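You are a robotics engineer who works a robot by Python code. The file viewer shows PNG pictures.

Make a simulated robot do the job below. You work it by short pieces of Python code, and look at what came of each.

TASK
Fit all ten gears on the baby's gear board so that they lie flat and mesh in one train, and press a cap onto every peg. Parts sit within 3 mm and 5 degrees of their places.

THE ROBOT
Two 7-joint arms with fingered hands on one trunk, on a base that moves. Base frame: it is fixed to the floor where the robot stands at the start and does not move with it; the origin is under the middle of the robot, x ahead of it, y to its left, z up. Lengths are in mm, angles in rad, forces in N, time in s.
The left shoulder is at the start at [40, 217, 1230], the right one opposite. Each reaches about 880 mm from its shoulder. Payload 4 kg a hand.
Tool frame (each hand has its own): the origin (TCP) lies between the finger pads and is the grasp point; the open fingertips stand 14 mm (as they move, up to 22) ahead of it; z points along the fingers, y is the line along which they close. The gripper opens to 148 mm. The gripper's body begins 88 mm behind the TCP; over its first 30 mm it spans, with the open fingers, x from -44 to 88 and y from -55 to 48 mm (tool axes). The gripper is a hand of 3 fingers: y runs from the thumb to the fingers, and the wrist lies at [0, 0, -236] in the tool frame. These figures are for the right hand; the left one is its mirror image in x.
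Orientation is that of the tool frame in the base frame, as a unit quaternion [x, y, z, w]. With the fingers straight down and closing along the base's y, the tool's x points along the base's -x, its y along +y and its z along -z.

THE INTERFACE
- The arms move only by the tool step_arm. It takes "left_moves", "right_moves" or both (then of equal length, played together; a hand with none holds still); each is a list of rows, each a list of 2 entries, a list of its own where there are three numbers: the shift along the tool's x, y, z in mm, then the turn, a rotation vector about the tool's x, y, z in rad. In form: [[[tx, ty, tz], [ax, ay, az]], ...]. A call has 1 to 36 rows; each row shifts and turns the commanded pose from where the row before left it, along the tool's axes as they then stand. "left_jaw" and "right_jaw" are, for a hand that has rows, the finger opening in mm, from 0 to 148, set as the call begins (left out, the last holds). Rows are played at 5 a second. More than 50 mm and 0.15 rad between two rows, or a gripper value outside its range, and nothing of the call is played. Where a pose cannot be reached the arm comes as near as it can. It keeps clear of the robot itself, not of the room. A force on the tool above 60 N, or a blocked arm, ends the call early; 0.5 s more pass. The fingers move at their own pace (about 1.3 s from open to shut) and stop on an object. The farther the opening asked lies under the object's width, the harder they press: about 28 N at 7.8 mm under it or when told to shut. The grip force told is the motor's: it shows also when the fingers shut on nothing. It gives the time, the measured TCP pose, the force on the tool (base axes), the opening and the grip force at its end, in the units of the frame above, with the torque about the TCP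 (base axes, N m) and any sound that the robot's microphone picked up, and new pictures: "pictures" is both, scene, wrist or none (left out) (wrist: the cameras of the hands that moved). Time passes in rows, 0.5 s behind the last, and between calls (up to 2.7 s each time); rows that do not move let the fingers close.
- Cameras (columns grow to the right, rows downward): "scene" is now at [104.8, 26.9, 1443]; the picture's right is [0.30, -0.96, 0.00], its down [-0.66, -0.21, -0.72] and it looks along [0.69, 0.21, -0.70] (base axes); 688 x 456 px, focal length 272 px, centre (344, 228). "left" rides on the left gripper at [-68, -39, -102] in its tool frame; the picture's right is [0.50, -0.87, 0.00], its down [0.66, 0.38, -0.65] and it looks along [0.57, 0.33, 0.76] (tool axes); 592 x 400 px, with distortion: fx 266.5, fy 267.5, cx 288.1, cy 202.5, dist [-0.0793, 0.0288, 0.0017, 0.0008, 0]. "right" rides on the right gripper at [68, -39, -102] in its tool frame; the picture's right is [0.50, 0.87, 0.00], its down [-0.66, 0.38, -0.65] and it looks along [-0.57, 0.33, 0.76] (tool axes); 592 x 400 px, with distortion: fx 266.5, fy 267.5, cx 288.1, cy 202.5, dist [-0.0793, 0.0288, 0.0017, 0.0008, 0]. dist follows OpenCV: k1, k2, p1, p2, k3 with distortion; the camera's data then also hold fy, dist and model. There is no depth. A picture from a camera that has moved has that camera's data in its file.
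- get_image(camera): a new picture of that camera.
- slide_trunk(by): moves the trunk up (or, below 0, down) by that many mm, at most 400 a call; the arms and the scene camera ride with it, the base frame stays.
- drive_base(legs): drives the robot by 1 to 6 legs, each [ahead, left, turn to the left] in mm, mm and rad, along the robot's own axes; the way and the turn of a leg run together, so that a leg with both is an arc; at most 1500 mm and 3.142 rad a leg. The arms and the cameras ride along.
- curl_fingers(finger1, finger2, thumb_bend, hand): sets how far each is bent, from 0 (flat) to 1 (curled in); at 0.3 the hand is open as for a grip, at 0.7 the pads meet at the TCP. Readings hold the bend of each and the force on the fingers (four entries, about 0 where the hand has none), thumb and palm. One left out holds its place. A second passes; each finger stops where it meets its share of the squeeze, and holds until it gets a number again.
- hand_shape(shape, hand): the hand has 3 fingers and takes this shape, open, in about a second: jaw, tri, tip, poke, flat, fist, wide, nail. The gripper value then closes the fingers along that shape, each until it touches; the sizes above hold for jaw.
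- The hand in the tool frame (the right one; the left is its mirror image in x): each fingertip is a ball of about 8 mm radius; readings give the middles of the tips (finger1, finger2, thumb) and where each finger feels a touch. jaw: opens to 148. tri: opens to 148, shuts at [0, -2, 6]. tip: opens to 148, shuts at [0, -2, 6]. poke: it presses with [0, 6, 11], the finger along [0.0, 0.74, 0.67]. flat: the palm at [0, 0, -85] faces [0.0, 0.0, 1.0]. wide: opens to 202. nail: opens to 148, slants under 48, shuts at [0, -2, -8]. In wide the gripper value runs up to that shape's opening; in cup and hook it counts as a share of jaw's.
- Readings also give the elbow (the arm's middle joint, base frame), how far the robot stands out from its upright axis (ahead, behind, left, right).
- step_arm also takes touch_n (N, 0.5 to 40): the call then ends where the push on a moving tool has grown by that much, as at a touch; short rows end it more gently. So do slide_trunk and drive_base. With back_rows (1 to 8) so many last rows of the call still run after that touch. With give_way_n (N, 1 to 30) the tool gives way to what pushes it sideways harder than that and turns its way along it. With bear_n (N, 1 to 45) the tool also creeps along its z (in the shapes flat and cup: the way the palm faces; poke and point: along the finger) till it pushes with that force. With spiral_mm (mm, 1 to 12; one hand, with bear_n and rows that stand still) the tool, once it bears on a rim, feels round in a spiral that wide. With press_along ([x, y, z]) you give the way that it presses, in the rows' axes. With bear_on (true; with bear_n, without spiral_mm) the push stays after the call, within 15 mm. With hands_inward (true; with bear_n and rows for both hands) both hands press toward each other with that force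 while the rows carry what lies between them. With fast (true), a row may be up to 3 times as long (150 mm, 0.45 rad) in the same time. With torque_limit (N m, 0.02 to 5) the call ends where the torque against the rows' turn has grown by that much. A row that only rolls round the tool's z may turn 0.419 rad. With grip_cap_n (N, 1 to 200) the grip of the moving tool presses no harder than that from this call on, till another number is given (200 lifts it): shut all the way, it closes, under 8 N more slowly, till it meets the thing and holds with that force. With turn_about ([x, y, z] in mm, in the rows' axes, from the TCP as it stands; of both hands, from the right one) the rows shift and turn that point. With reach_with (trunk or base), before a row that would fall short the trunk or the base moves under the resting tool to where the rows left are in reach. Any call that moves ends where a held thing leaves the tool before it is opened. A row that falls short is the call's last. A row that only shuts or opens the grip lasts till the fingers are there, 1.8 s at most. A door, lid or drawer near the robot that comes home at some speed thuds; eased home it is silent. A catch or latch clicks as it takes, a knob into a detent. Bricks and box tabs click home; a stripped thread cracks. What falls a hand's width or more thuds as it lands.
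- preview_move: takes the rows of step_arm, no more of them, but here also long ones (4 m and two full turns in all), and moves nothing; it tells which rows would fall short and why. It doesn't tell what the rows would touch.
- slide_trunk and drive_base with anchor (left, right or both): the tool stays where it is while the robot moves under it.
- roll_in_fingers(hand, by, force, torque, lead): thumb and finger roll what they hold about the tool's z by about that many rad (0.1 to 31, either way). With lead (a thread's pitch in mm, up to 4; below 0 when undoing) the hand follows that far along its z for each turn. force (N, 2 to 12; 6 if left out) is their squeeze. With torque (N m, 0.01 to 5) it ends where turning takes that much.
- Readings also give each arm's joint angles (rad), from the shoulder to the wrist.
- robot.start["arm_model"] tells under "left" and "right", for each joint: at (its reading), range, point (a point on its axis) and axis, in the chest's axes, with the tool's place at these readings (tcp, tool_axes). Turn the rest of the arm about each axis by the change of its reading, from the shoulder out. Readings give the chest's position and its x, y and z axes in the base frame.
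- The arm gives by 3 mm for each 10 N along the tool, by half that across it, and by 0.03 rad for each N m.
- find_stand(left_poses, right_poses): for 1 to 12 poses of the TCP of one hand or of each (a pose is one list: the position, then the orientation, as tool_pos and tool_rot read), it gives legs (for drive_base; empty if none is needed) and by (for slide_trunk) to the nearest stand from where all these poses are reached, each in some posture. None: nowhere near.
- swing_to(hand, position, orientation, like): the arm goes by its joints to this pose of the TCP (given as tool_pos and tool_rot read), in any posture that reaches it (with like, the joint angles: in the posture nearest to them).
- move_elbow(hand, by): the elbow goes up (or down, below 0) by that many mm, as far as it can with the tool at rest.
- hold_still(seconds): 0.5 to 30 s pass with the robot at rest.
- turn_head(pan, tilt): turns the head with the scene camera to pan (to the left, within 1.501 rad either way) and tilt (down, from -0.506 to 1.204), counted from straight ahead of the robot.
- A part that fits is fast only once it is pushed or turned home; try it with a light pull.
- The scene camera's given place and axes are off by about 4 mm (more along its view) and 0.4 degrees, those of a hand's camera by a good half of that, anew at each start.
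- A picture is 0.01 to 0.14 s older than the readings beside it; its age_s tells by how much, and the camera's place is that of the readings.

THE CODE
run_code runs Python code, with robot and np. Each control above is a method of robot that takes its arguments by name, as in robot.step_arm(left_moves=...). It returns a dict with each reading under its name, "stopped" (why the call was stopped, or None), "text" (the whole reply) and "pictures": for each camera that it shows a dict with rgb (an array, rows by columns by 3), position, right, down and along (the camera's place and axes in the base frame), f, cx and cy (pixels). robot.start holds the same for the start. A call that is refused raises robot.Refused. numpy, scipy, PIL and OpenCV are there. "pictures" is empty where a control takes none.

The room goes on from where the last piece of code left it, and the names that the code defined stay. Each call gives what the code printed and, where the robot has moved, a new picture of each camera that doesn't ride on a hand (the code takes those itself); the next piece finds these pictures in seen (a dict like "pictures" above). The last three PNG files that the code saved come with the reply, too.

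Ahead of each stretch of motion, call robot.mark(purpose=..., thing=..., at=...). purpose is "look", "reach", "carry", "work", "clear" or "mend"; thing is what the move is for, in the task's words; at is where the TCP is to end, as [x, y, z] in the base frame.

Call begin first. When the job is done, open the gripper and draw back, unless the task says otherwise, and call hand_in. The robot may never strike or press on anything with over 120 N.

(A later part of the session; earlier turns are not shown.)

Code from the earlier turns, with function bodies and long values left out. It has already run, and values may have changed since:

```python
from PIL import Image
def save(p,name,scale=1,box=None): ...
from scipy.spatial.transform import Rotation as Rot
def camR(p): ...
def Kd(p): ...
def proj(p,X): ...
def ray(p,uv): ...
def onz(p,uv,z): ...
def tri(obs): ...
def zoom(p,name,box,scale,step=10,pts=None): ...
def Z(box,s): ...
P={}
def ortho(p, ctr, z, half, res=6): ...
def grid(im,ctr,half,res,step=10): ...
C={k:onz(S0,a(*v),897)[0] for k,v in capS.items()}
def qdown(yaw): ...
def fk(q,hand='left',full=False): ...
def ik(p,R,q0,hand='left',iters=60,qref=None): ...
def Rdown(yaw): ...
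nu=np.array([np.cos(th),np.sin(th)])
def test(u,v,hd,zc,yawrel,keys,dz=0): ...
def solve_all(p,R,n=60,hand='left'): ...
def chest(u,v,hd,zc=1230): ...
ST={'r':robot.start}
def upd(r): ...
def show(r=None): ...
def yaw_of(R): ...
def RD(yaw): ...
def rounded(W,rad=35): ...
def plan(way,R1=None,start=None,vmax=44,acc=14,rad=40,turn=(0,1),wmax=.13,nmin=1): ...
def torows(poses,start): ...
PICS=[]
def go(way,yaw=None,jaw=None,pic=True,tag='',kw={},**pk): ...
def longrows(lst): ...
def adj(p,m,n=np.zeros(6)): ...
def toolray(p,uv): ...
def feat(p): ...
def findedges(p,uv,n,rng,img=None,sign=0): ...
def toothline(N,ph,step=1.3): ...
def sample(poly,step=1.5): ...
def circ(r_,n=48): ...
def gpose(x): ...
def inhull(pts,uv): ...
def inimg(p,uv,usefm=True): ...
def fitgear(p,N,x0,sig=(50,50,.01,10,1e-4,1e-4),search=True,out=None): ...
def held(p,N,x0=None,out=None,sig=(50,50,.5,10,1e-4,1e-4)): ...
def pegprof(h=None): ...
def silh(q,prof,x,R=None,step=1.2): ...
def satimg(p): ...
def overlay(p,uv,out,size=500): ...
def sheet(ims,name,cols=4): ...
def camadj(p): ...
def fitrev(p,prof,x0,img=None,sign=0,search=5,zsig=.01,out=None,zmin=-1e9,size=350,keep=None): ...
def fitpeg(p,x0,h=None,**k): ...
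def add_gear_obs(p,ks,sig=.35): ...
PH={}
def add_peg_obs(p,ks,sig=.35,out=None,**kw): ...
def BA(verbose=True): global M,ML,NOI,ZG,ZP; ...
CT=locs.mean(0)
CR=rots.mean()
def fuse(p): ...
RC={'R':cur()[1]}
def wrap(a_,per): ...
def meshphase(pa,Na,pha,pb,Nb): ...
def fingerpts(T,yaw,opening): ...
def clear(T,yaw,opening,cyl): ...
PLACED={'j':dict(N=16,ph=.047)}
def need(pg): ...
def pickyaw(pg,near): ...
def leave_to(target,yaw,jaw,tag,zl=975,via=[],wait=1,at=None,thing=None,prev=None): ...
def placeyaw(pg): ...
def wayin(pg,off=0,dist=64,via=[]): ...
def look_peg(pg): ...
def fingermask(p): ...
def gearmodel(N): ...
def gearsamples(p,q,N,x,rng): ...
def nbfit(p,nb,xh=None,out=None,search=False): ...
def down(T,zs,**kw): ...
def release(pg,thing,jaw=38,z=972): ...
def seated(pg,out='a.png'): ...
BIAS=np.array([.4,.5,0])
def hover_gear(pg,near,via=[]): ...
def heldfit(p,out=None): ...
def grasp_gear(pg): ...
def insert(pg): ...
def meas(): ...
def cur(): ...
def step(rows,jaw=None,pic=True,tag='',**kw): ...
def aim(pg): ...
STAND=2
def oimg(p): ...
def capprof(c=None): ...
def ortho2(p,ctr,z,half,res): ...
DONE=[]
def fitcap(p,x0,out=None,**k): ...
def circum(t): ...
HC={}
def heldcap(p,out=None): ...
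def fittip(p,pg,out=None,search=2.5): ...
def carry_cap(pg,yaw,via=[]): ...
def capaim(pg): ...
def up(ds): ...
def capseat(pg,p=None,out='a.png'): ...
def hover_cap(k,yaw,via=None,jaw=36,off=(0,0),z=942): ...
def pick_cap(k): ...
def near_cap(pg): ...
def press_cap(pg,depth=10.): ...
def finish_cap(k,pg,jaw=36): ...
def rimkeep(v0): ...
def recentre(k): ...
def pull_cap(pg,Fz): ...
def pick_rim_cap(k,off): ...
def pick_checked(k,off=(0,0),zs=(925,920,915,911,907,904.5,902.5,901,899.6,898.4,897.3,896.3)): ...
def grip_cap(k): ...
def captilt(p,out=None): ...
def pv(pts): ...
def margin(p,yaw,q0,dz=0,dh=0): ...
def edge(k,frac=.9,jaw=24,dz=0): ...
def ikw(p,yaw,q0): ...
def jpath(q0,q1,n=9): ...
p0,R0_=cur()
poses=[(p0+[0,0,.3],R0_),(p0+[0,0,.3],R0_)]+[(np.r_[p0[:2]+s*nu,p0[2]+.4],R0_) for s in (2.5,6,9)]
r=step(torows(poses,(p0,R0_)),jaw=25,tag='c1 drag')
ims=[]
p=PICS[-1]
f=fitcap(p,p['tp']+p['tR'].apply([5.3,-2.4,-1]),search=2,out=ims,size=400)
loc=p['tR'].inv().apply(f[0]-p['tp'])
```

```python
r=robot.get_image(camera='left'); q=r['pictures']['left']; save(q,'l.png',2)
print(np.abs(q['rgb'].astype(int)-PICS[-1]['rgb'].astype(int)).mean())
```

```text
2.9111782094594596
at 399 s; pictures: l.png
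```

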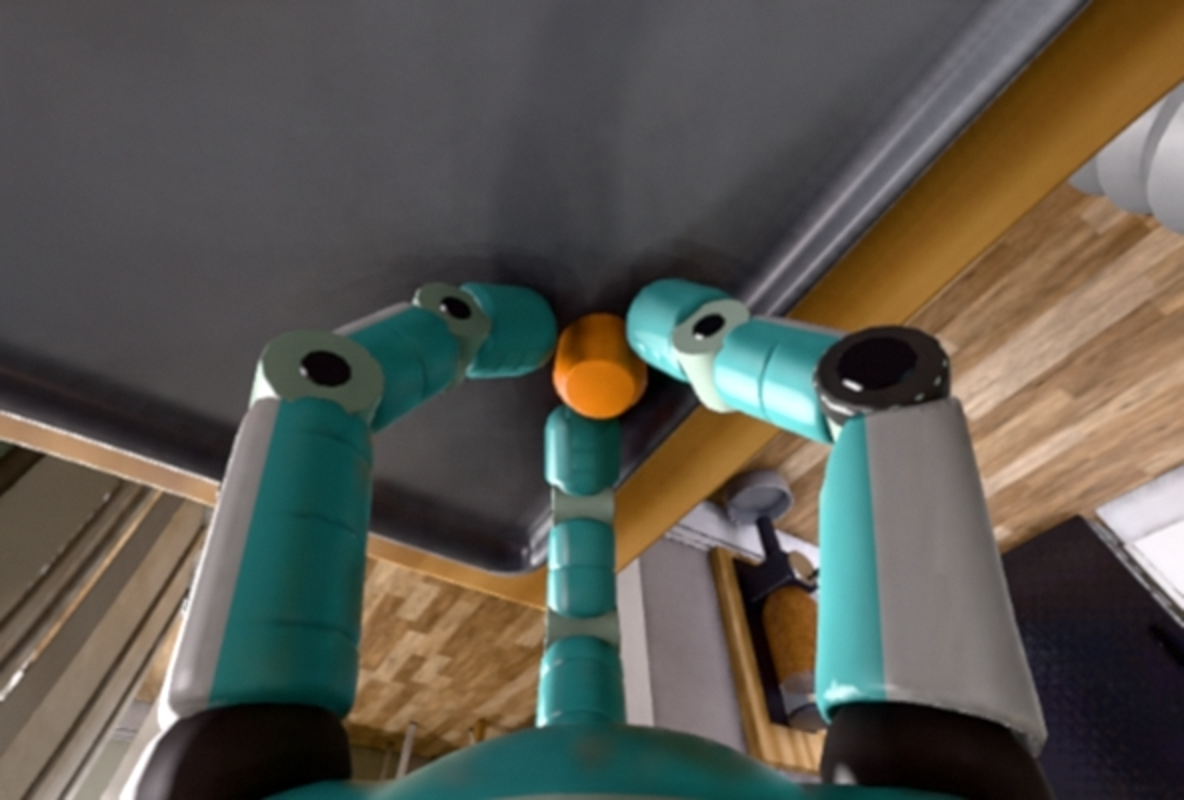

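```python
p0,R0_=cur(); d=(C['c1'][:2]+2.4*nu)-meas()[:2]; print(d)
poses=[(p0+[0,0,.2],R0_)]*2+[(np.r_[p0[:2]+d*s,p0[2]+.2],R0_) for s in (.55,1)]
r=step(torows(poses,(p0,R0_)),jaw=35,tag='c1 centre2'); p=PICS[-1]; print(r['left_finger forces'],np.hypot(p['tips'][:,0],p['tips'][:,1]).round(1))
f=fitcap(p,C['c1'],search=4); loc=p['tR'].inv().apply(f[0]-p['tp']); print(f,loc,f[0][:2]@nu); C['c1']=f[0]; save(p,'l.png',2)
```

```text
[-3.557 -0.359]
t 400.0 stop None pos [434.6 507.5 899.8] yaw -0.269 tilt [0. 0.] F [-1.  -0.2 -0.4] open 35.4 grip 0.1 q [ 0.428  2.26  -2.182  2.203 -1.356 -0.079 -1.693] elb [ 439.  478. 1414.]
   pic 157 c1 centre2 [434.04  507.613 900.351]
   meas-cmd [ 1.039  0.098 -0.007]
[0.0, 0.1, 0.1, 0.0, 0.1, 0.1] [25.6 25.6 24.3]
(array([431.366, 506.441, 901.18 ]), 0.32, 1.0, 0.36) [ 2.268 -1.838 -0.83 ] 543.5587850263594
at 400 s; pictures: scene, l.png
```

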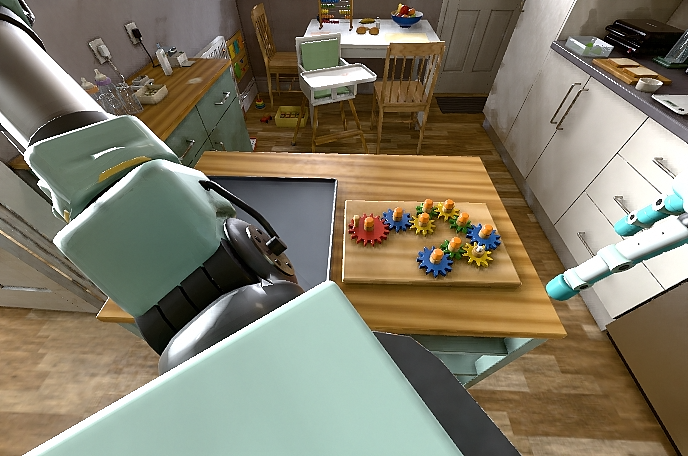

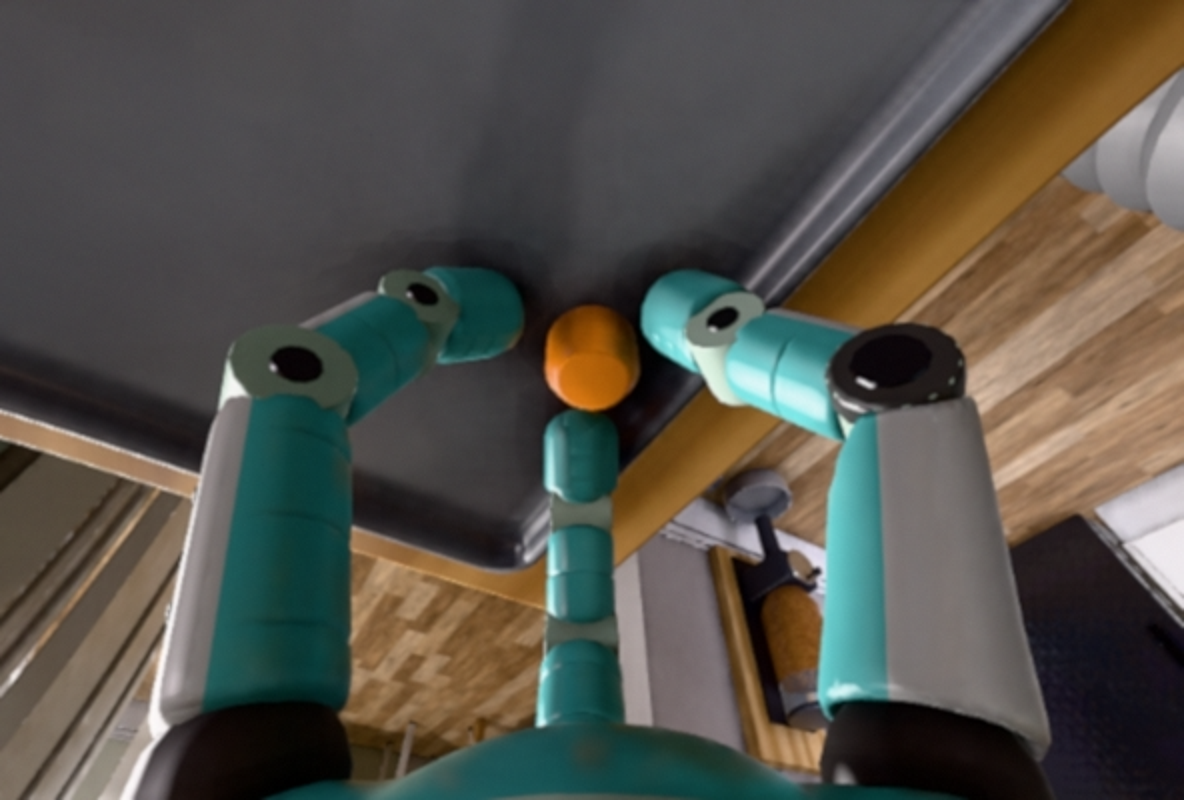

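```python
loc=edge('c1',.85,25); ff=ST['r']['left_finger forces']
if np.hypot(*loc[:2])<2.3 and min(ff[0],ff[1],ff[4])>1: grip_cap('c1'); print(PICS[-1]['tips'])
```

```text
t 401.1 stop None pos [429.5 506.5 900.2] yaw -0.269 tilt [ 2. -0.] F [ 0.  -0.4  0.8] open 26.6 grip 11.0 q [ 0.41   2.251 -2.187  2.208 -1.339 -0.108 -1.698] elb [ 444.  476. 1416.]
   pic 158 c1 edge [429.898 506.129 900.424]
   meas-cmd [-1.141 -0.42   0.067]
   cap rel [ 1.644 -0.544 -0.759] (0.53, 0.54, 0.55) [9.6, 9.8, 0.0, 0.0, 9.9, 0.0]
t 402.0 stop None pos [429.6 506.6 900.2] yaw -0.269 tilt [ 2. -0.] F [-0.6 -0.6 -0.4] open 26.0 grip 28.3 q [ 0.41   2.251 -2.187  2.208 -1.339 -0.106 -1.698] elb [ 444.  476. 1416.]
   pic 159 c1 grip [430.005 506.182 900.472]
   meas-cmd [-1.035 -0.367  0.116]
   forces [21.2, 22.5, 0.1, 0.0, 22.9, 0.0]
   cap in tool [ 1.665 -0.437 -1.363] (0.5, 0.5, 0.56) tips [ 0.133 -1.062] tipz 3.9
[[-13.1   8.    3.8]
 [ 13.5   7.8   3.9]
 [  0.1 -17.1   4. ]]
at 402 s; pictures: scene, l.png, g.png
```

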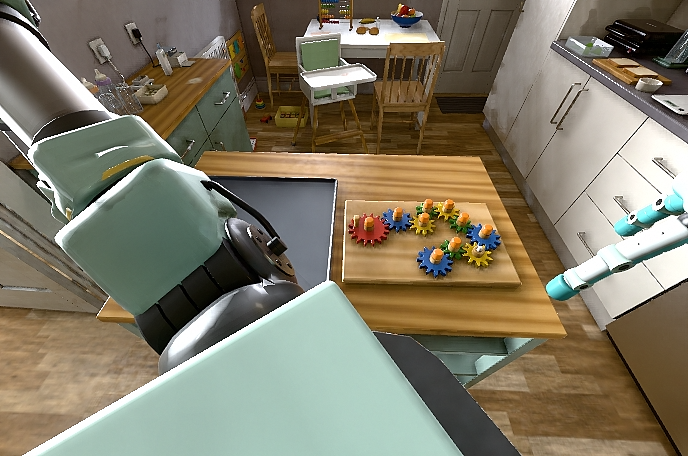

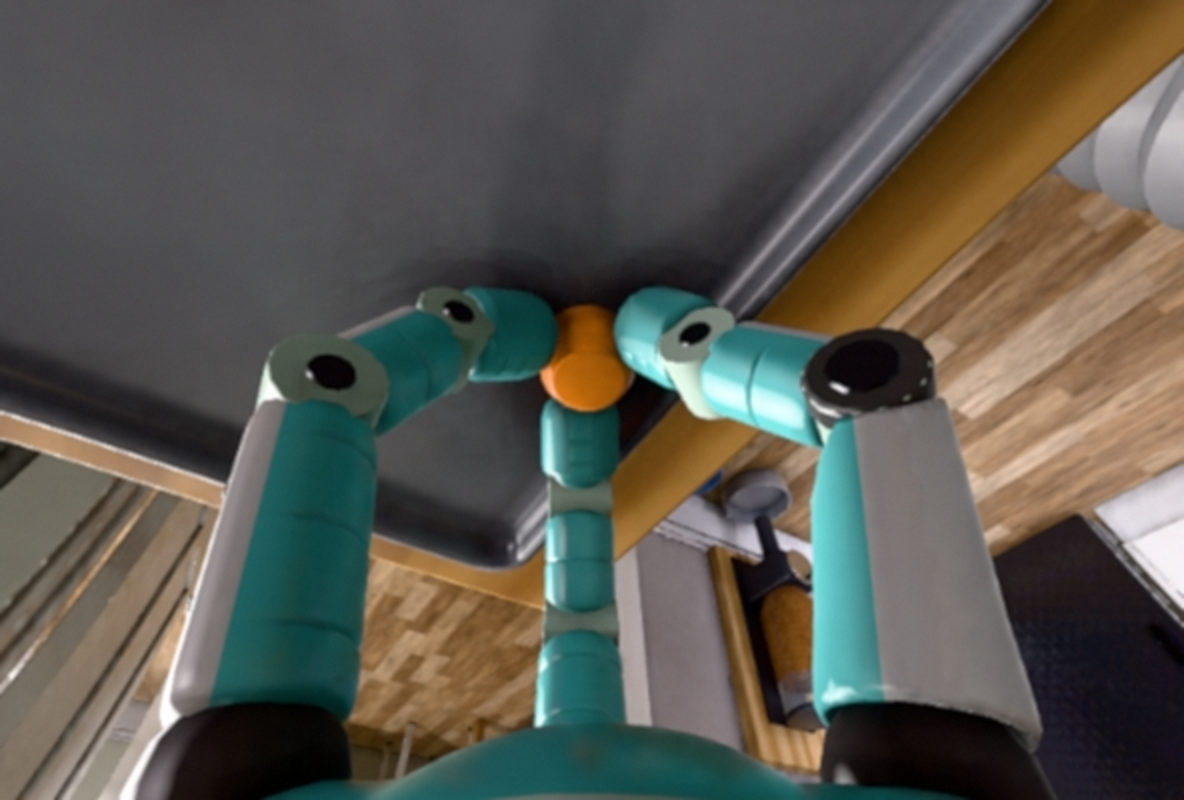

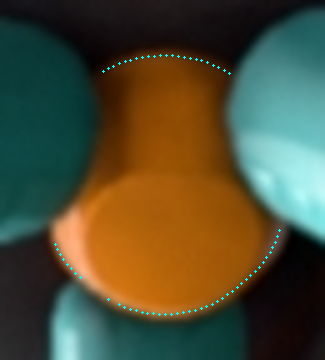

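```python
print(STAND,BIAS)
p0=cur()[0]; via=[[600,445,995],[712,200,1000]]; T=P['c'][:2]
rows,poses=plan([[p0[0],p0[1],985]]+via+[[*T,1003],[*T,988]],RD(-.3),turn=(.1,.9),rad=60)
print(len(rows),robot.preview_move(left_moves=rows+[[[0,0,58],[0,0,0]]])['text'][:400])
bx=np.array(ST['r']['robot x, y, heading'][:2])
for dh in (.2,.25,.3):
    T2_=bx+Rot.from_euler('z',dh).as_matrix()[:2,:2]@(T-bx)
    rows,poses=plan([[p0[0],p0[1],985],[600,445,995],[725,200,995],[*T2_,990]],RD(-.25+dh),turn=(.1,.9),rad=60)
    print(dh,T2_,len(rows),robot.preview_move(left_moves=rows+[[[0,0,60],[0,0,0]]])['text'][:300])
print(robot.start['stands out'])
```

```text
2 [0.4 0.5 0. ]
23 left hand would fall short: row 22, 23, 24 (row 22: joint 1, 2 at its end (1 is at the shoulder); short by 10.0 mm and 0.0 rad; another posture of the arm reaches the last pose; with reach_with the robot looks for a place from which the rows are in reach)
left fingertips at the last pose, as now bent (base frame): [[712.0, -139.0, 927.0], [686.0, -131.0, 926.0], [692.0, -159.0, 926.0]]
0.2 [725.132 -31.049] 20 every row is in reach
left fingertips at the last pose, as now bent (base frame): [[737.0, -25.0, 927.0], [710.0, -24.0, 926.0], [722.0, -49.0, 926.0]]
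0.25 [728.117  -2.722] 19 every row is in reach
left fingertips at the last pose, as now bent (base frame): [[739.0, 4.0, 926.0], [712.0, 4.0, 925.0], [726.0, -21.0, 925.0]]
0.3 [729.682  25.719] 19 every row is in reach
left fingertips at the last pose, as now bent (base frame): [[741.0, 33.0, 926.0], [714.0, 32.0, 925.0], [729.0, 7.0, 925.0]]
[466.0, 276.0, 575.0, 312.0]
at 402 s; pictures: scene
```

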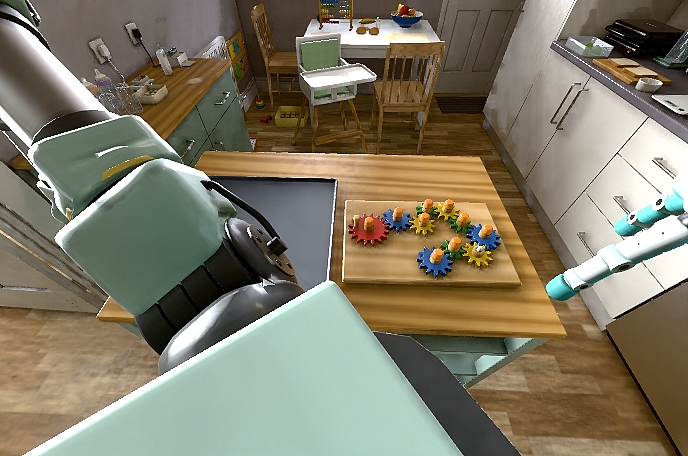

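```python
dh=.22; yaw=-.25
T=P['c'][:2]-RD(yaw).apply(HC['loc'])[:2]
T2_=bx+Rot.from_euler('z',dh).as_matrix()[:2,:2]@(T-bx)
robot.mark(purpose='carry',thing='cap',at=[float(T[0]),float(T[1]),940.])
p0=cur()[0]
r=go([[p0[0],p0[1],985],[600,445,995],[725,200,995],[*T2_,990]],yaw+dh,tag='c preturn',turn=(.1,.9),rad=60)
heldcap(PICS[-1])
assert r['stopped'] is None and r['left_grasp_force']>15 and abs(r['left_tool_pos'][2]-990)<6
r=upd(robot.drive_base(legs=[[0,0,-dh]])); show(r); print(r['robot x, y, heading'],r['stopped'],r['left_finger forces'])
RC['p']=np.array(r['left_tool_pos'],float); RC['R']=Rot.from_quat(r['left_tool_rot']); STAND=3
q=dict(robot.get_image(camera='left')['pictures']['left']); q['tp']=RC['p'].copy(); q['tR']=RC['R']; q['tag']='c capover'; q['tips']=np.array(r['left_fingertips']); q['t']=r['time_s']; q['stand']=STAND; fuse(q); PICS.append(q); print(q['tp'])
save(q,'l.png',2)
```

```text
t 406.4 stop None pos [726.4 -22.1 989.5] yaw -0.038 tilt [ 2. -2.] F [-0.4 -0.4  0.2] open 26.3 grip 27.8 q [-0.878  2.459  0.45   1.843 -1.401  1.031 -0.494] elb [ 656.  195. 1392.]
   pic 160 c preturn [726.798 -22.001 989.091]
   meas-cmd [-1.375 -2.652 -0.909]
   cap in tool [ 1.747 -0.117 -1.363] (0.66, 0.51, 0.11) tips [ 0.9   -1.475] tipz 3.5
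t 408.1 stop None pos [ 698.6 -145.   987.8] yaw -0.259 tilt [ 2. -2.] F [-0.2  0.2  0.3] open 26.3 grip 27.6 q [-0.878  2.457  0.45   1.845 -1.401  1.03  -0.494] elb [ 674.   87. 1398.]
[157.9, 40.7, -0.916] None [20.8, 23.6, 0.1, 0.0, 23.7, 0.0]
[ 698.665 -145.184  988.357]
at 408 s; pictures: scene, l.png
```

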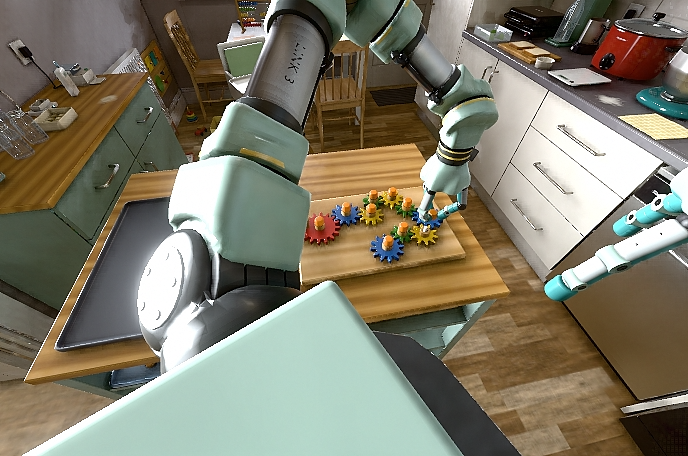

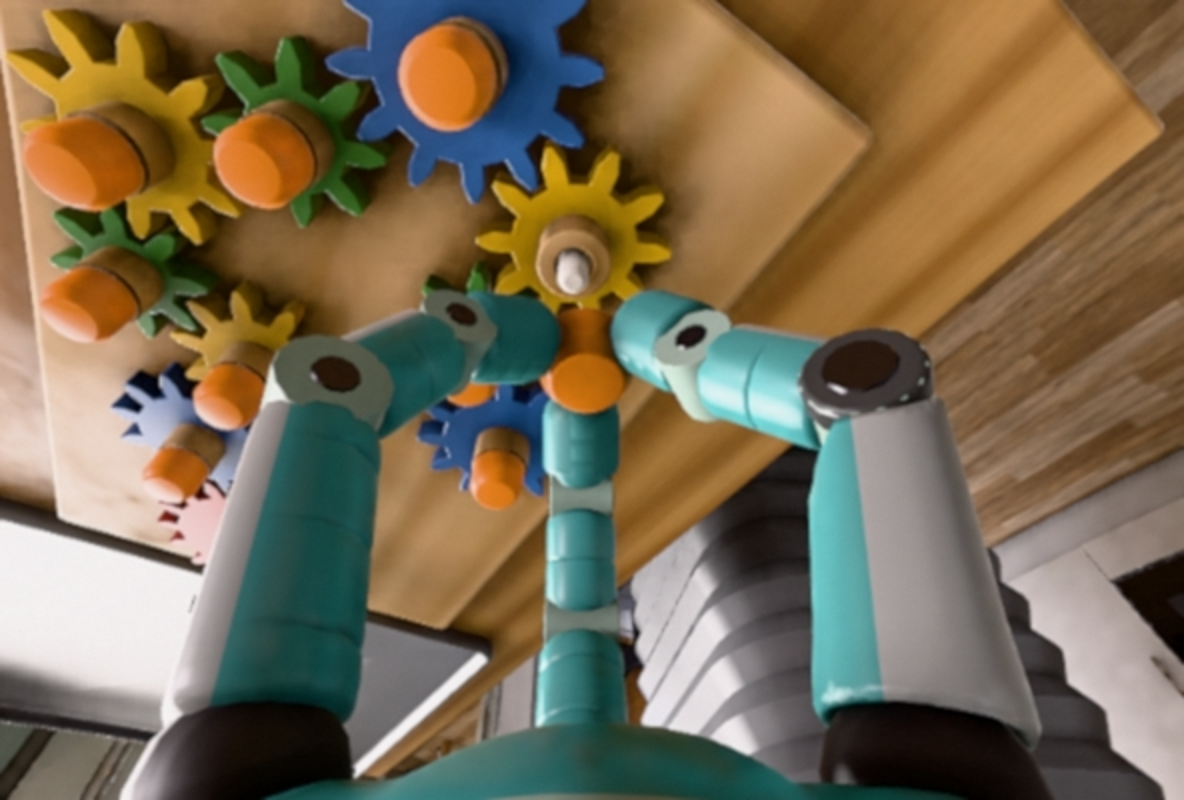

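```python
p=PICS[-1]; ims=[]; heldcap(p,ims); f=fittip(p,'c',ims); print('peg',f,'was',P['c']); sheet(ims,'a.png'); HC['pegseen']=f[0]; HC['yaw']=-.255
for pg in 'dea':
    g=fitcap(p,np.r_[P[pg][:2],942.8],search=3); print(pg,g[0][:2]-P[pg][:2],g[1:])
print(captilt(p))
RC['p']=meas().copy()
print(pv([([*capaim('c'),930],-.255)])[:200]); print(capaim('c'))
```

```text
cap in tool [ 1.747 -0.135 -1.364] (0.65, 0.5, 0.22) tips [ 0.9   -1.475] tipz 3.5
peg (array([ 699.304, -142.237,  938.87 ]), 0.15, 0.54, 0.36) was [ 699.199 -141.811  938.87 ]
d [-0.118 -0.115] (0.42, 1.0, 0.12)
e [-0.468 -0.429] (0.58, 1.0, -0.62)
a [ 0.227 -0.462] (0.64, 1.0, -0.16)
(array([ 1.03 , -0.879, -2.668]), array([-0.016,  0.025,  1.   ]), 0.77)
every row is in reach
left fingertips at the last pose, as now bent (base frame): [[715.0, -137.0, 928.0], [690.0, -130.0, 927.0], [697.0, -158.0, 927.0]]
[ 700.821 -141.839]
at 408 s; pictures: scene, a.png
```

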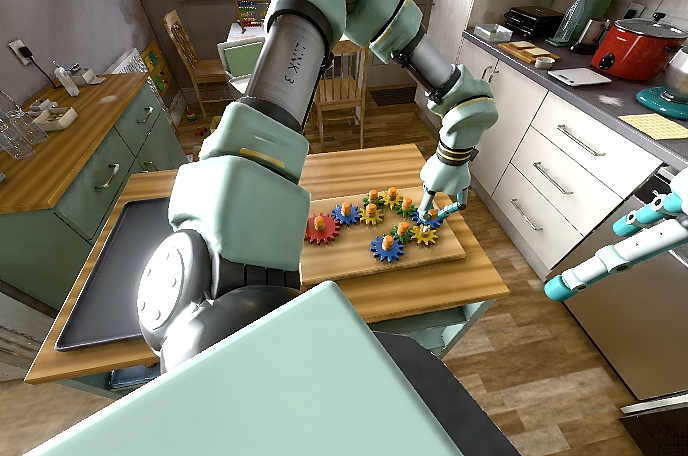

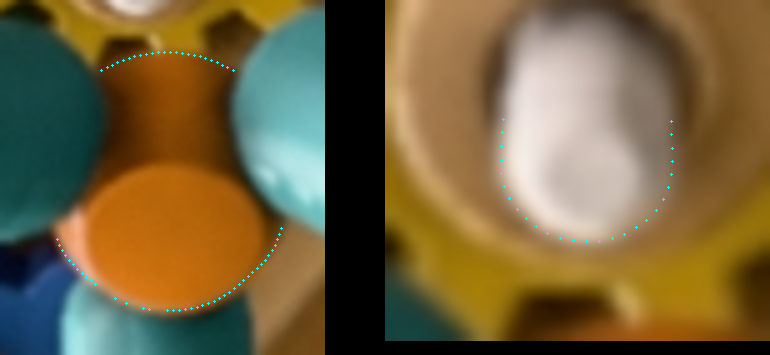

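```python
e=near_cap('c'); save(PICS[-1],'l.png',2)
```

```text
t 409.4 stop None pos [ 700.8 -141.7  957.7] yaw -0.259 tilt [-0. -2.] F [-0.4  0.9 -0.4] open 26.3 grip 28.6 q [-0.948  2.457  0.436  1.84  -1.435  0.955 -0.443] elb [ 684.   76. 1375.]
   pic 162 c capnear [ 701.098 -141.925  958.176]
   meas-cmd [ 0.276 -0.087  1.676]
   xy err [-0.276  0.087]
at 409 s; pictures: scene, l.png
```

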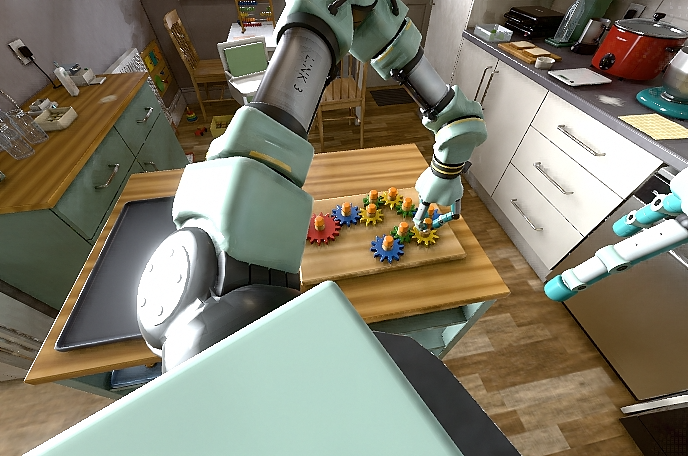

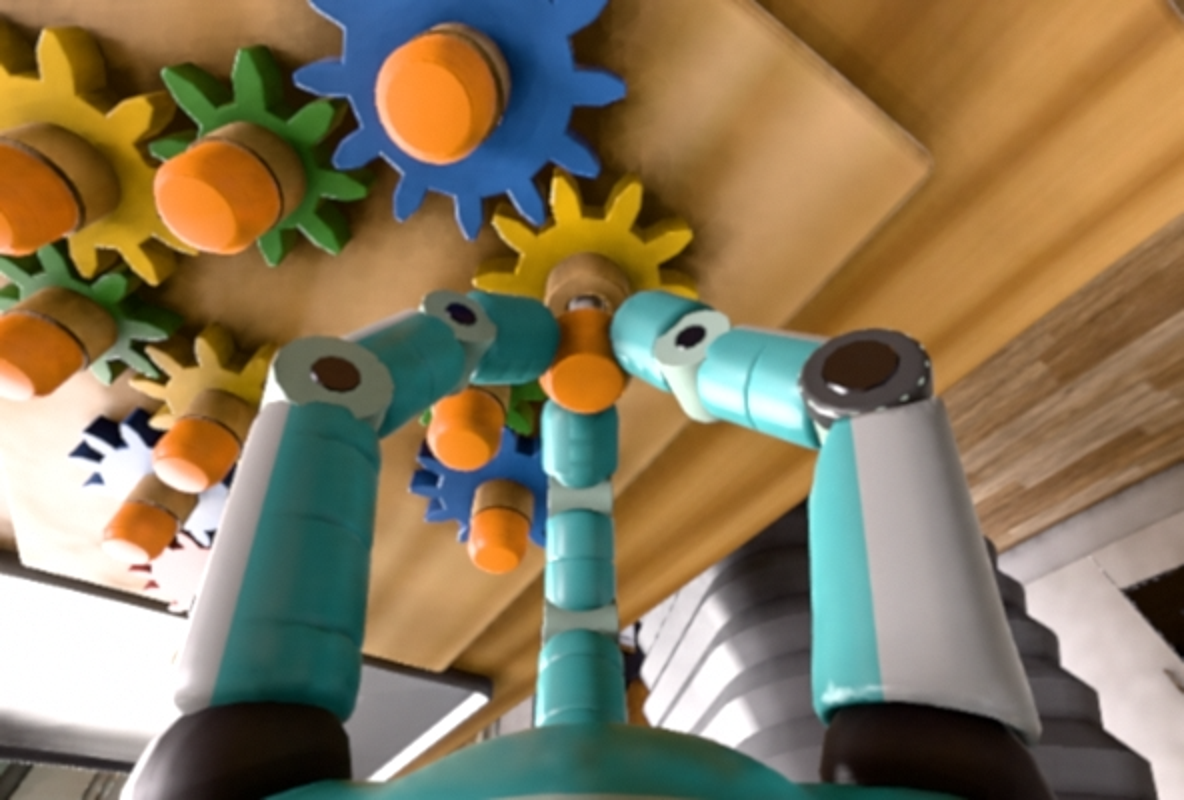

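```python
finish_cap('c1','c',jaw=35)
save(PICS[-1],'l.png',2)
```

```text
t 411.8 stop None pos [ 699.  -141.1  936.8] yaw -0.257 tilt [ 1. -8.] F [-2.5  2.9 16.1] open 27.4 grip 28.4 q [-0.998  2.463  0.433  1.829 -1.454  0.904 -0.407] elb [ 684.   68. 1365.]
   >> ['heard: snap']
   pic 163 c cappress [ 698.735 -140.952  937.426]
   meas-cmd [-1.711  0.451  1.356]
   snap True Fz 16.1 tipz 2.6
t 412.9 stop None pos [ 699.2 -140.1  940.6] yaw -0.261 tilt [-3. -4.] F [-3.5 -0.5 -3.4] open 27.2 grip 27.7 q [-0.986  2.463  0.431  1.836 -1.449  0.915 -0.415] elb [ 685.   71. 1369.]
   pic 164 c cappull [ 700.321 -140.565  940.196]
   meas-cmd [ 0.54   1.19  -2.122]
   pull [-4.3, 1.17, -3.28]
t 415.4 stop None pos [ 699.6 -141.2  976.3] yaw -0.261 tilt [-1. -4.] F [0.3 0.6 1.1] open 35.1 grip 0.1 q [-0.897  2.457  0.431  1.847 -1.407  0.991 -0.478] elb [ 676.   78. 1389.]
   pic 165 c clear [ 700.777 -141.575  975.806]
   meas-cmd [ 0.308 -0.252 -2.194]
   cap on c (array([ 698.907, -142.059,  942.5  ]), 0.4, 1.0, 0.07) top z by peg axis 942.6 side err 0.4
at 415 s; pictures: scene, s.png, l.png
```

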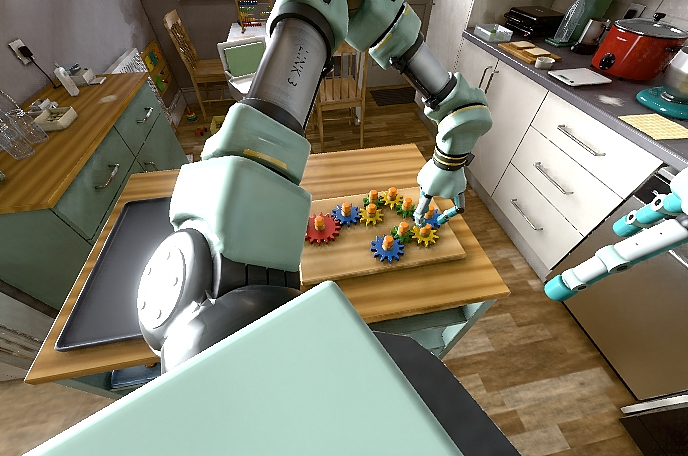

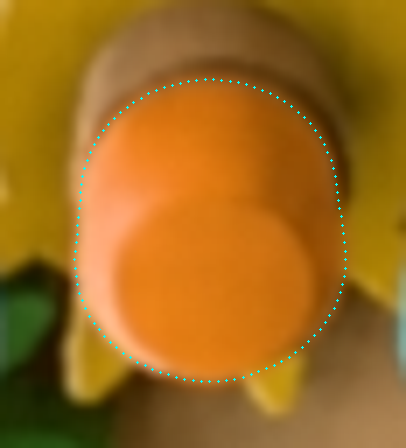

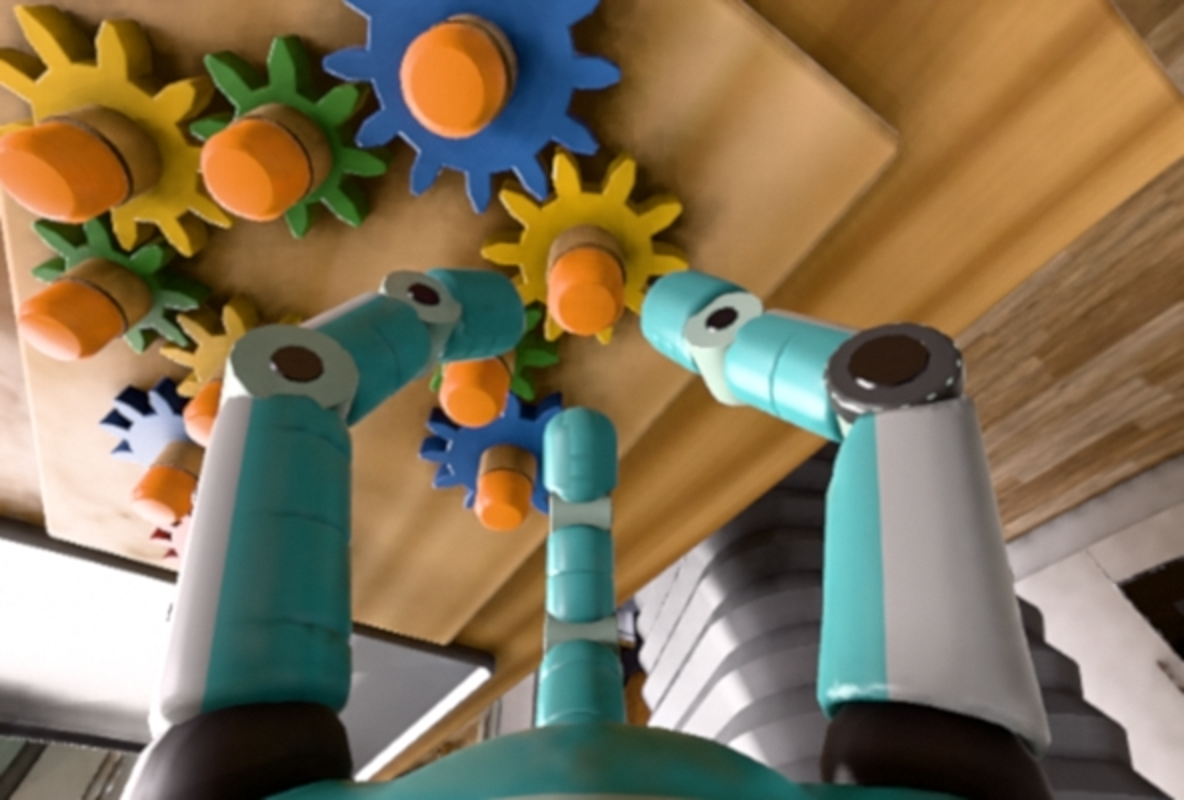

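```python
def view(tp,yaw):
    R=RD(yaw); q=dict(PICS[-1]); q['position']=np.array(tp)+R.apply(CT); q['right'],q['down'],q['along']=(R*CR).as_matrix().T
    return proj(camadj(q),np.array([[*P[k][:2],915] for k in 'jihgfedcba'])).round().astype(int).tolist()
for tp,yaw in [([690,0,1090],-.25),([680,30,1090],-.25),([680,40,1110],-.25),([660,60,1100],-.25),([680,40,1080],-.5),([680,60,1090],0)]:
    rows,_=plan([[700,-141,1015],tp],RD(yaw),rad=60); print(tp,yaw,view(tp,yaw),robot.preview_move(left_moves=rows)['text'][:120])
```

```text
[690, 0, 1090] -0.25 [[206, 145], [199, 70], [243, 14], [194, -49], [219, -150], [301, -147], [400, -216], [415, -61], [356, -1], [351, 72]] every row is in reach
left fingertips at the last pose, as now bent (base frame): [[713.0, 6.0, 1084.0], [673.0, 17.0, 1
[680, 30, 1090] -0.25 [[214, 123], [209, 37], [257, -27], [205, -105], [232, -257], [330, -251], [470, -405], [451, -124], [380, -45], [371, 41]] every row is in reach
left fingertips at the last pose, as now bent (base frame): [[703.0, 36.0, 1084.0], [663.0, 47.0, 
[680, 40, 1110] -0.25 [[223, 109], [220, 26], [267, -36], [219, -112], [248, -257], [339, -253], [471, -396], [453, -132], [384, -54], [375, 29]] every row is in reach
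left fingertips at the last pose, as now bent (base frame): [[703.0, 46.0, 1104.0], [663.0, 57.0, 
[660, 60, 1100] -0.25 [[217, 87], [213, -10], [265, -87], [206, -198], [229, -516], [364, -506], [626, -957], [496, -244], [399, -112], [384, -6]] every row is in reach
left fingertips at the last pose, as now bent (base frame): [[683.0, 66.0, 1094.0], [642.0, 77.0, 
[680, 40, 1080] -0.5 [[230, 135], [206, 53], [237, -26], [171, -85], [160, -256], [257, -323], [414, -787], [437, -245], [362, -91], [372, 8]] every row is in reach
left fingertips at the last pose, as now bent (base frame): [[704.0, 40.0, 1074.0], [667.0, 60.0, 
[680, 60, 1090] 0 [[225, 88], [247, -6], [318, -58], [289, -174], [373, -380], [465, -294], [627, -379], [520, -90], [438, -35], [405, 47]] every row is in reach
left fingertips at the last pose, as now bent (base frame): [[701.0, 72.0, 1084.0], [659.0, 72.0,
at 415 s; pictures: scene
```

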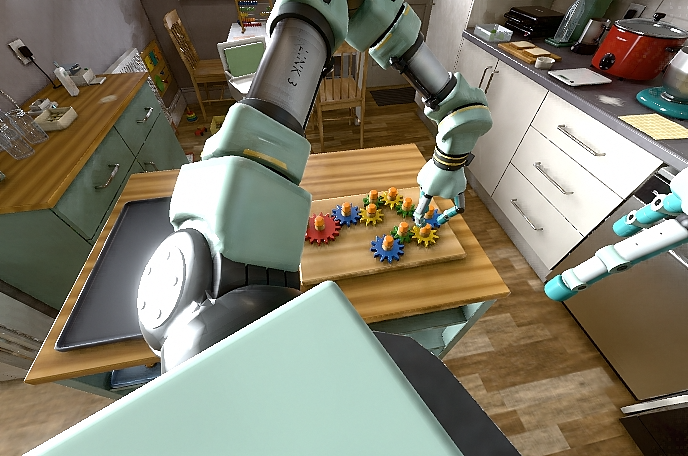

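```python
for tp,yaw in [([700,-141,1090],-.25),([720,-130,1090],-.25),([745,-120,1090],-.25),([760,-110,1090],-.25),([750,-120,1070],-.25)]:
    rows,_=plan([[700,-141,1015],tp],RD(yaw),rad=60); print(tp,yaw,view(tp,yaw),robot.preview_move(left_moves=rows)['text'][:120].split('\n')[0])
```

```text
[700, -141, 1090] -0.25 [[156, 212], [143, 162], [170, 127], [127, 90], [138, 39], [195, 39], [255, 13], [291, 80], [255, 116], [262, 163]] every row is in reach
[720, -130, 1090] -0.25 [[172, 215], [161, 167], [190, 132], [149, 96], [163, 46], [220, 46], [280, 21], [312, 87], [275, 122], [280, 168]] every row is in reach
[745, -120, 1090] -0.25 [[191, 220], [183, 174], [213, 141], [175, 105], [191, 58], [247, 58], [307, 35], [336, 98], [298, 131], [300, 175]] every row is in reach
[760, -110, 1090] -0.25 [[203, 222], [197, 176], [229, 143], [192, 108], [210, 62], [266, 62], [326, 40], [352, 102], [313, 134], [313, 178]] every row is in reach
[750, -120, 1070] -0.25 [[190, 232], [181, 185], [213, 152], [173, 116], [189, 67], [249, 67], [313, 44], [341, 109], [301, 143], [303, 187]] every row is in reach
at 415 s; pictures: scene
```

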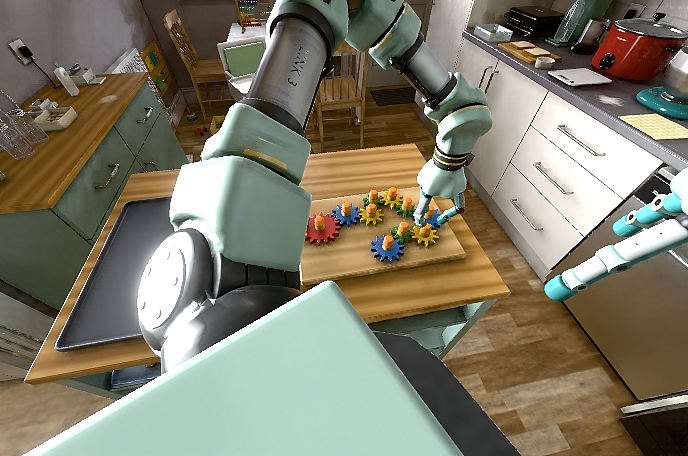

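```python
tp=[745.,-122.,1100.]
robot.mark(purpose='clear',thing='gear board',at=tp)
r=go([[702,-140,1020],tp],-.255,jaw=148,tag='final',rad=60)
save(PICS[-1],'l.png',2)
print(PLACED); print(PH)
```

```text
t 417.2 stop None pos [ 745.  -122.2 1099.7] yaw -0.251 tilt [-2.  0.] F [0.  0.4 0.2] open 147.7 grip 0.1 q [-0.665  2.402  0.438  1.679 -1.332  1.375 -0.86 ] elb [ 658.  132. 1432.]
   pic 166 final [ 744.761 -121.717 1100.207]
   meas-cmd [-0.239  0.283  0.207]
{'j': {'N': 16, 'ph': np.float64(0.05839652406429955)}, 'i': {'N': 12, 'ph': np.float64(-0.8266128640961532)}, 'h': {'N': 10, 'ph': np.float64(0.32356348335174157)}, 'g': {'N': 8, 'ph': np.float64(-0.23447006396105538)}, 'f': {'N': 10, 'ph': np.float64(0.6441525040926201)}, 'e': {'N': 8, 'ph': np.float64(-0.22331083806416113)}, 'd': {'N': 12, 'ph': np.float64(-0.3040504826158091)}, 'c': {'N': 10, 'ph': np.float64(0.08306709372157026)}, 'b': {'N': 8, 'ph': np.float64(-0.8983066355125672)}, 'a': {'N': 12, 'ph': np.float64(-0.3668307948473785)}}
{'B1': np.float64(0.20319614124521707), 'B2': np.float64(0.12457053542058436), 'B3': np.float64(0.43009737382849034), 'G1': np.float64(0.12440000875229784), 'G2': np.float64(0.5817999716393563), 'G3': np.float64(0.4750336539749473), 'Y1': 0.059, 'R': np.float64(0.3631526260758602), 'Y2': np.float64(0.467629270478414), 'Y3': np.float64(0.24292326449371976)}
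at 417 s; pictures: scene, l.png
```

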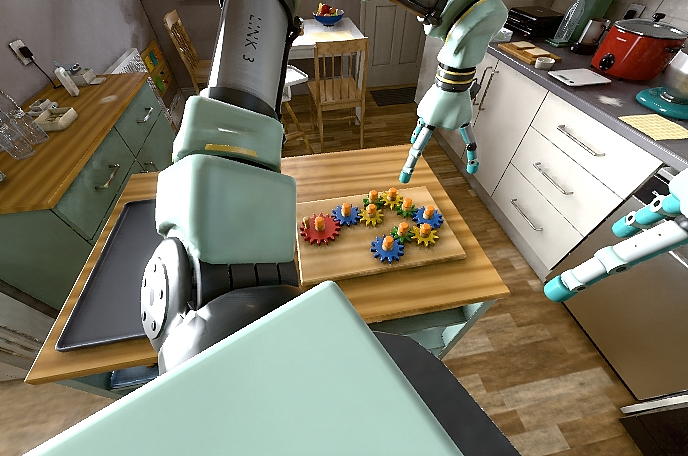

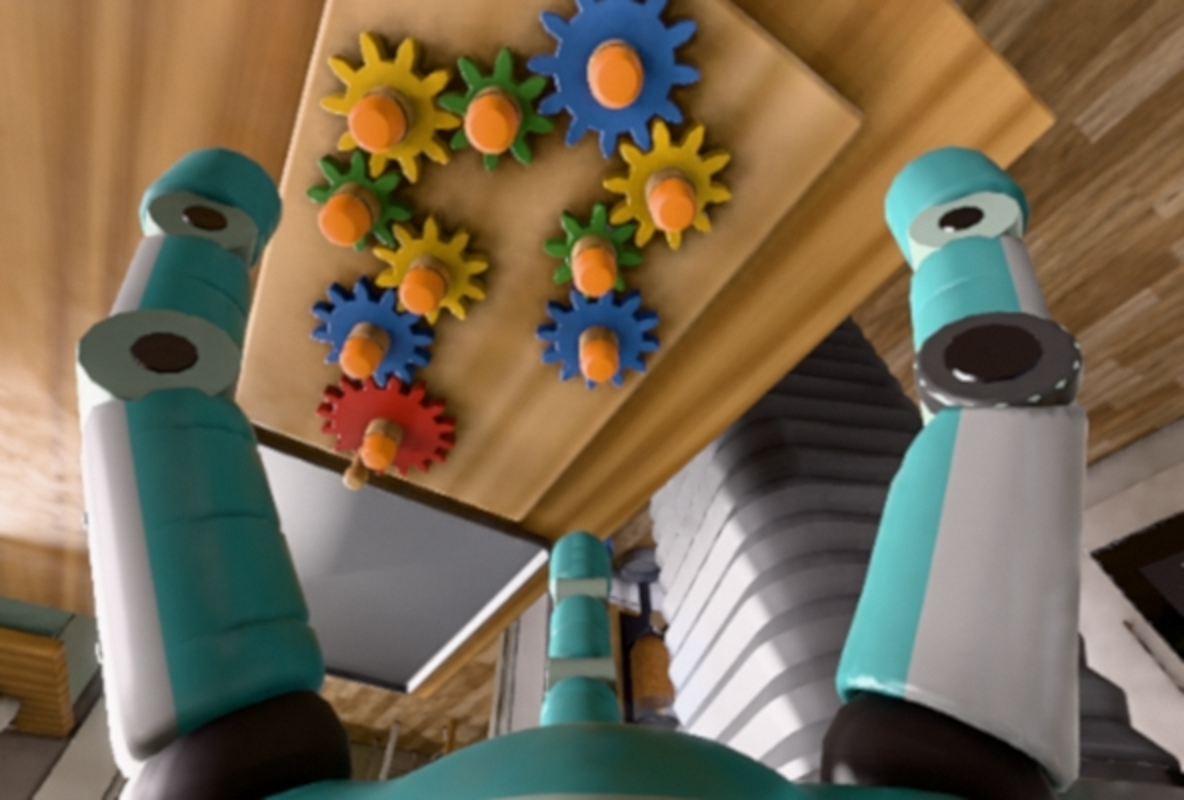

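```python
p=PICS[-1]; q=camadj(p)
for pg in 'jihgfedcba':
    f=fitrev(p,capprof(),np.r_[P[pg][:2],942.5],None,0,search=2)
    v=f[0]-q['position']; t=((P[pg][:2]-q['position'][:2])@v[:2])/(v[:2]@v[:2]); X=q['position']+t*v
    print(pg,'cap off peg axis at z=942.5:',(f[0][:2]-P[pg][:2]).round(1),'fit',f[1:],'z by axis',X[2].round(1))
# averaged close view
qs=[robot.get_image(camera='left')['pictures']['left']['rgb'].astype(float) for _ in range(4)]
av=np.mean(qs,0).astype(np.uint8)
Image.fromarray(av).crop((140,0,380,250)).resize((1200,1250),Image.LANCZOS).save('z.png')
sc=np.mean([robot.get_image(camera='scene')['pictures']['scene']['rgb'].astype(float) for _ in range(4)],0).astype(np.uint8)
Image.fromarray(sc).crop((285,170,475,290)).resize((1330,840),Image.LANCZOS).save('z2.png')
print(DONE)
```

```text
j cap off peg axis at z=942.5: [-1.2  1. ] fit (0.4, 1.0, 0.13) z by axis 943.6
i cap off peg axis at z=942.5: [-0.6  0.9] fit (0.4, 1.0, -0.04) z by axis 943.6
h cap off peg axis at z=942.5: [-0.6  0.9] fit (0.44, 1.0, 0.03) z by axis 944.0
g cap off peg axis at z=942.5: [-1.3 -0.5] fit (0.65, 1.0, -0.45) z by axis 941.6
f cap off peg axis at z=942.5: [-0.8  0.4] fit (0.25, 1.0, 0.02) z by axis 943.0
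e cap off peg axis at z=942.5: [-1. -0.] fit (0.35, 1.0, 0.33) z by axis 943.2
d cap off peg axis at z=942.5: [-0.2 -0.8] fit (0.25, 1.0, 0.82) z by axis 941.6
c cap off peg axis at z=942.5: [-1.3  0.4] fit (0.34, 1.0, -0.01) z by axis 945.7
b cap off peg axis at z=942.5: [-0.9  0.5] fit (0.44, 1.0, 0.27) z by axis 944.5
a cap off peg axis at z=942.5: [-1.   0.2] fit (0.53, 1.0, -0.02) z by axis 943.7
[('c5', 'j'), ('c4', 'i'), ('c7', 'h'), ('c6', 'g'), ('c10', 'f'), ('c9', 'e'), ('c8', 'd'), ('c3', 'b'), ('c2', 'a'), ('c1', 'c')]
at 417 s; pictures: z.png, z2.png
```

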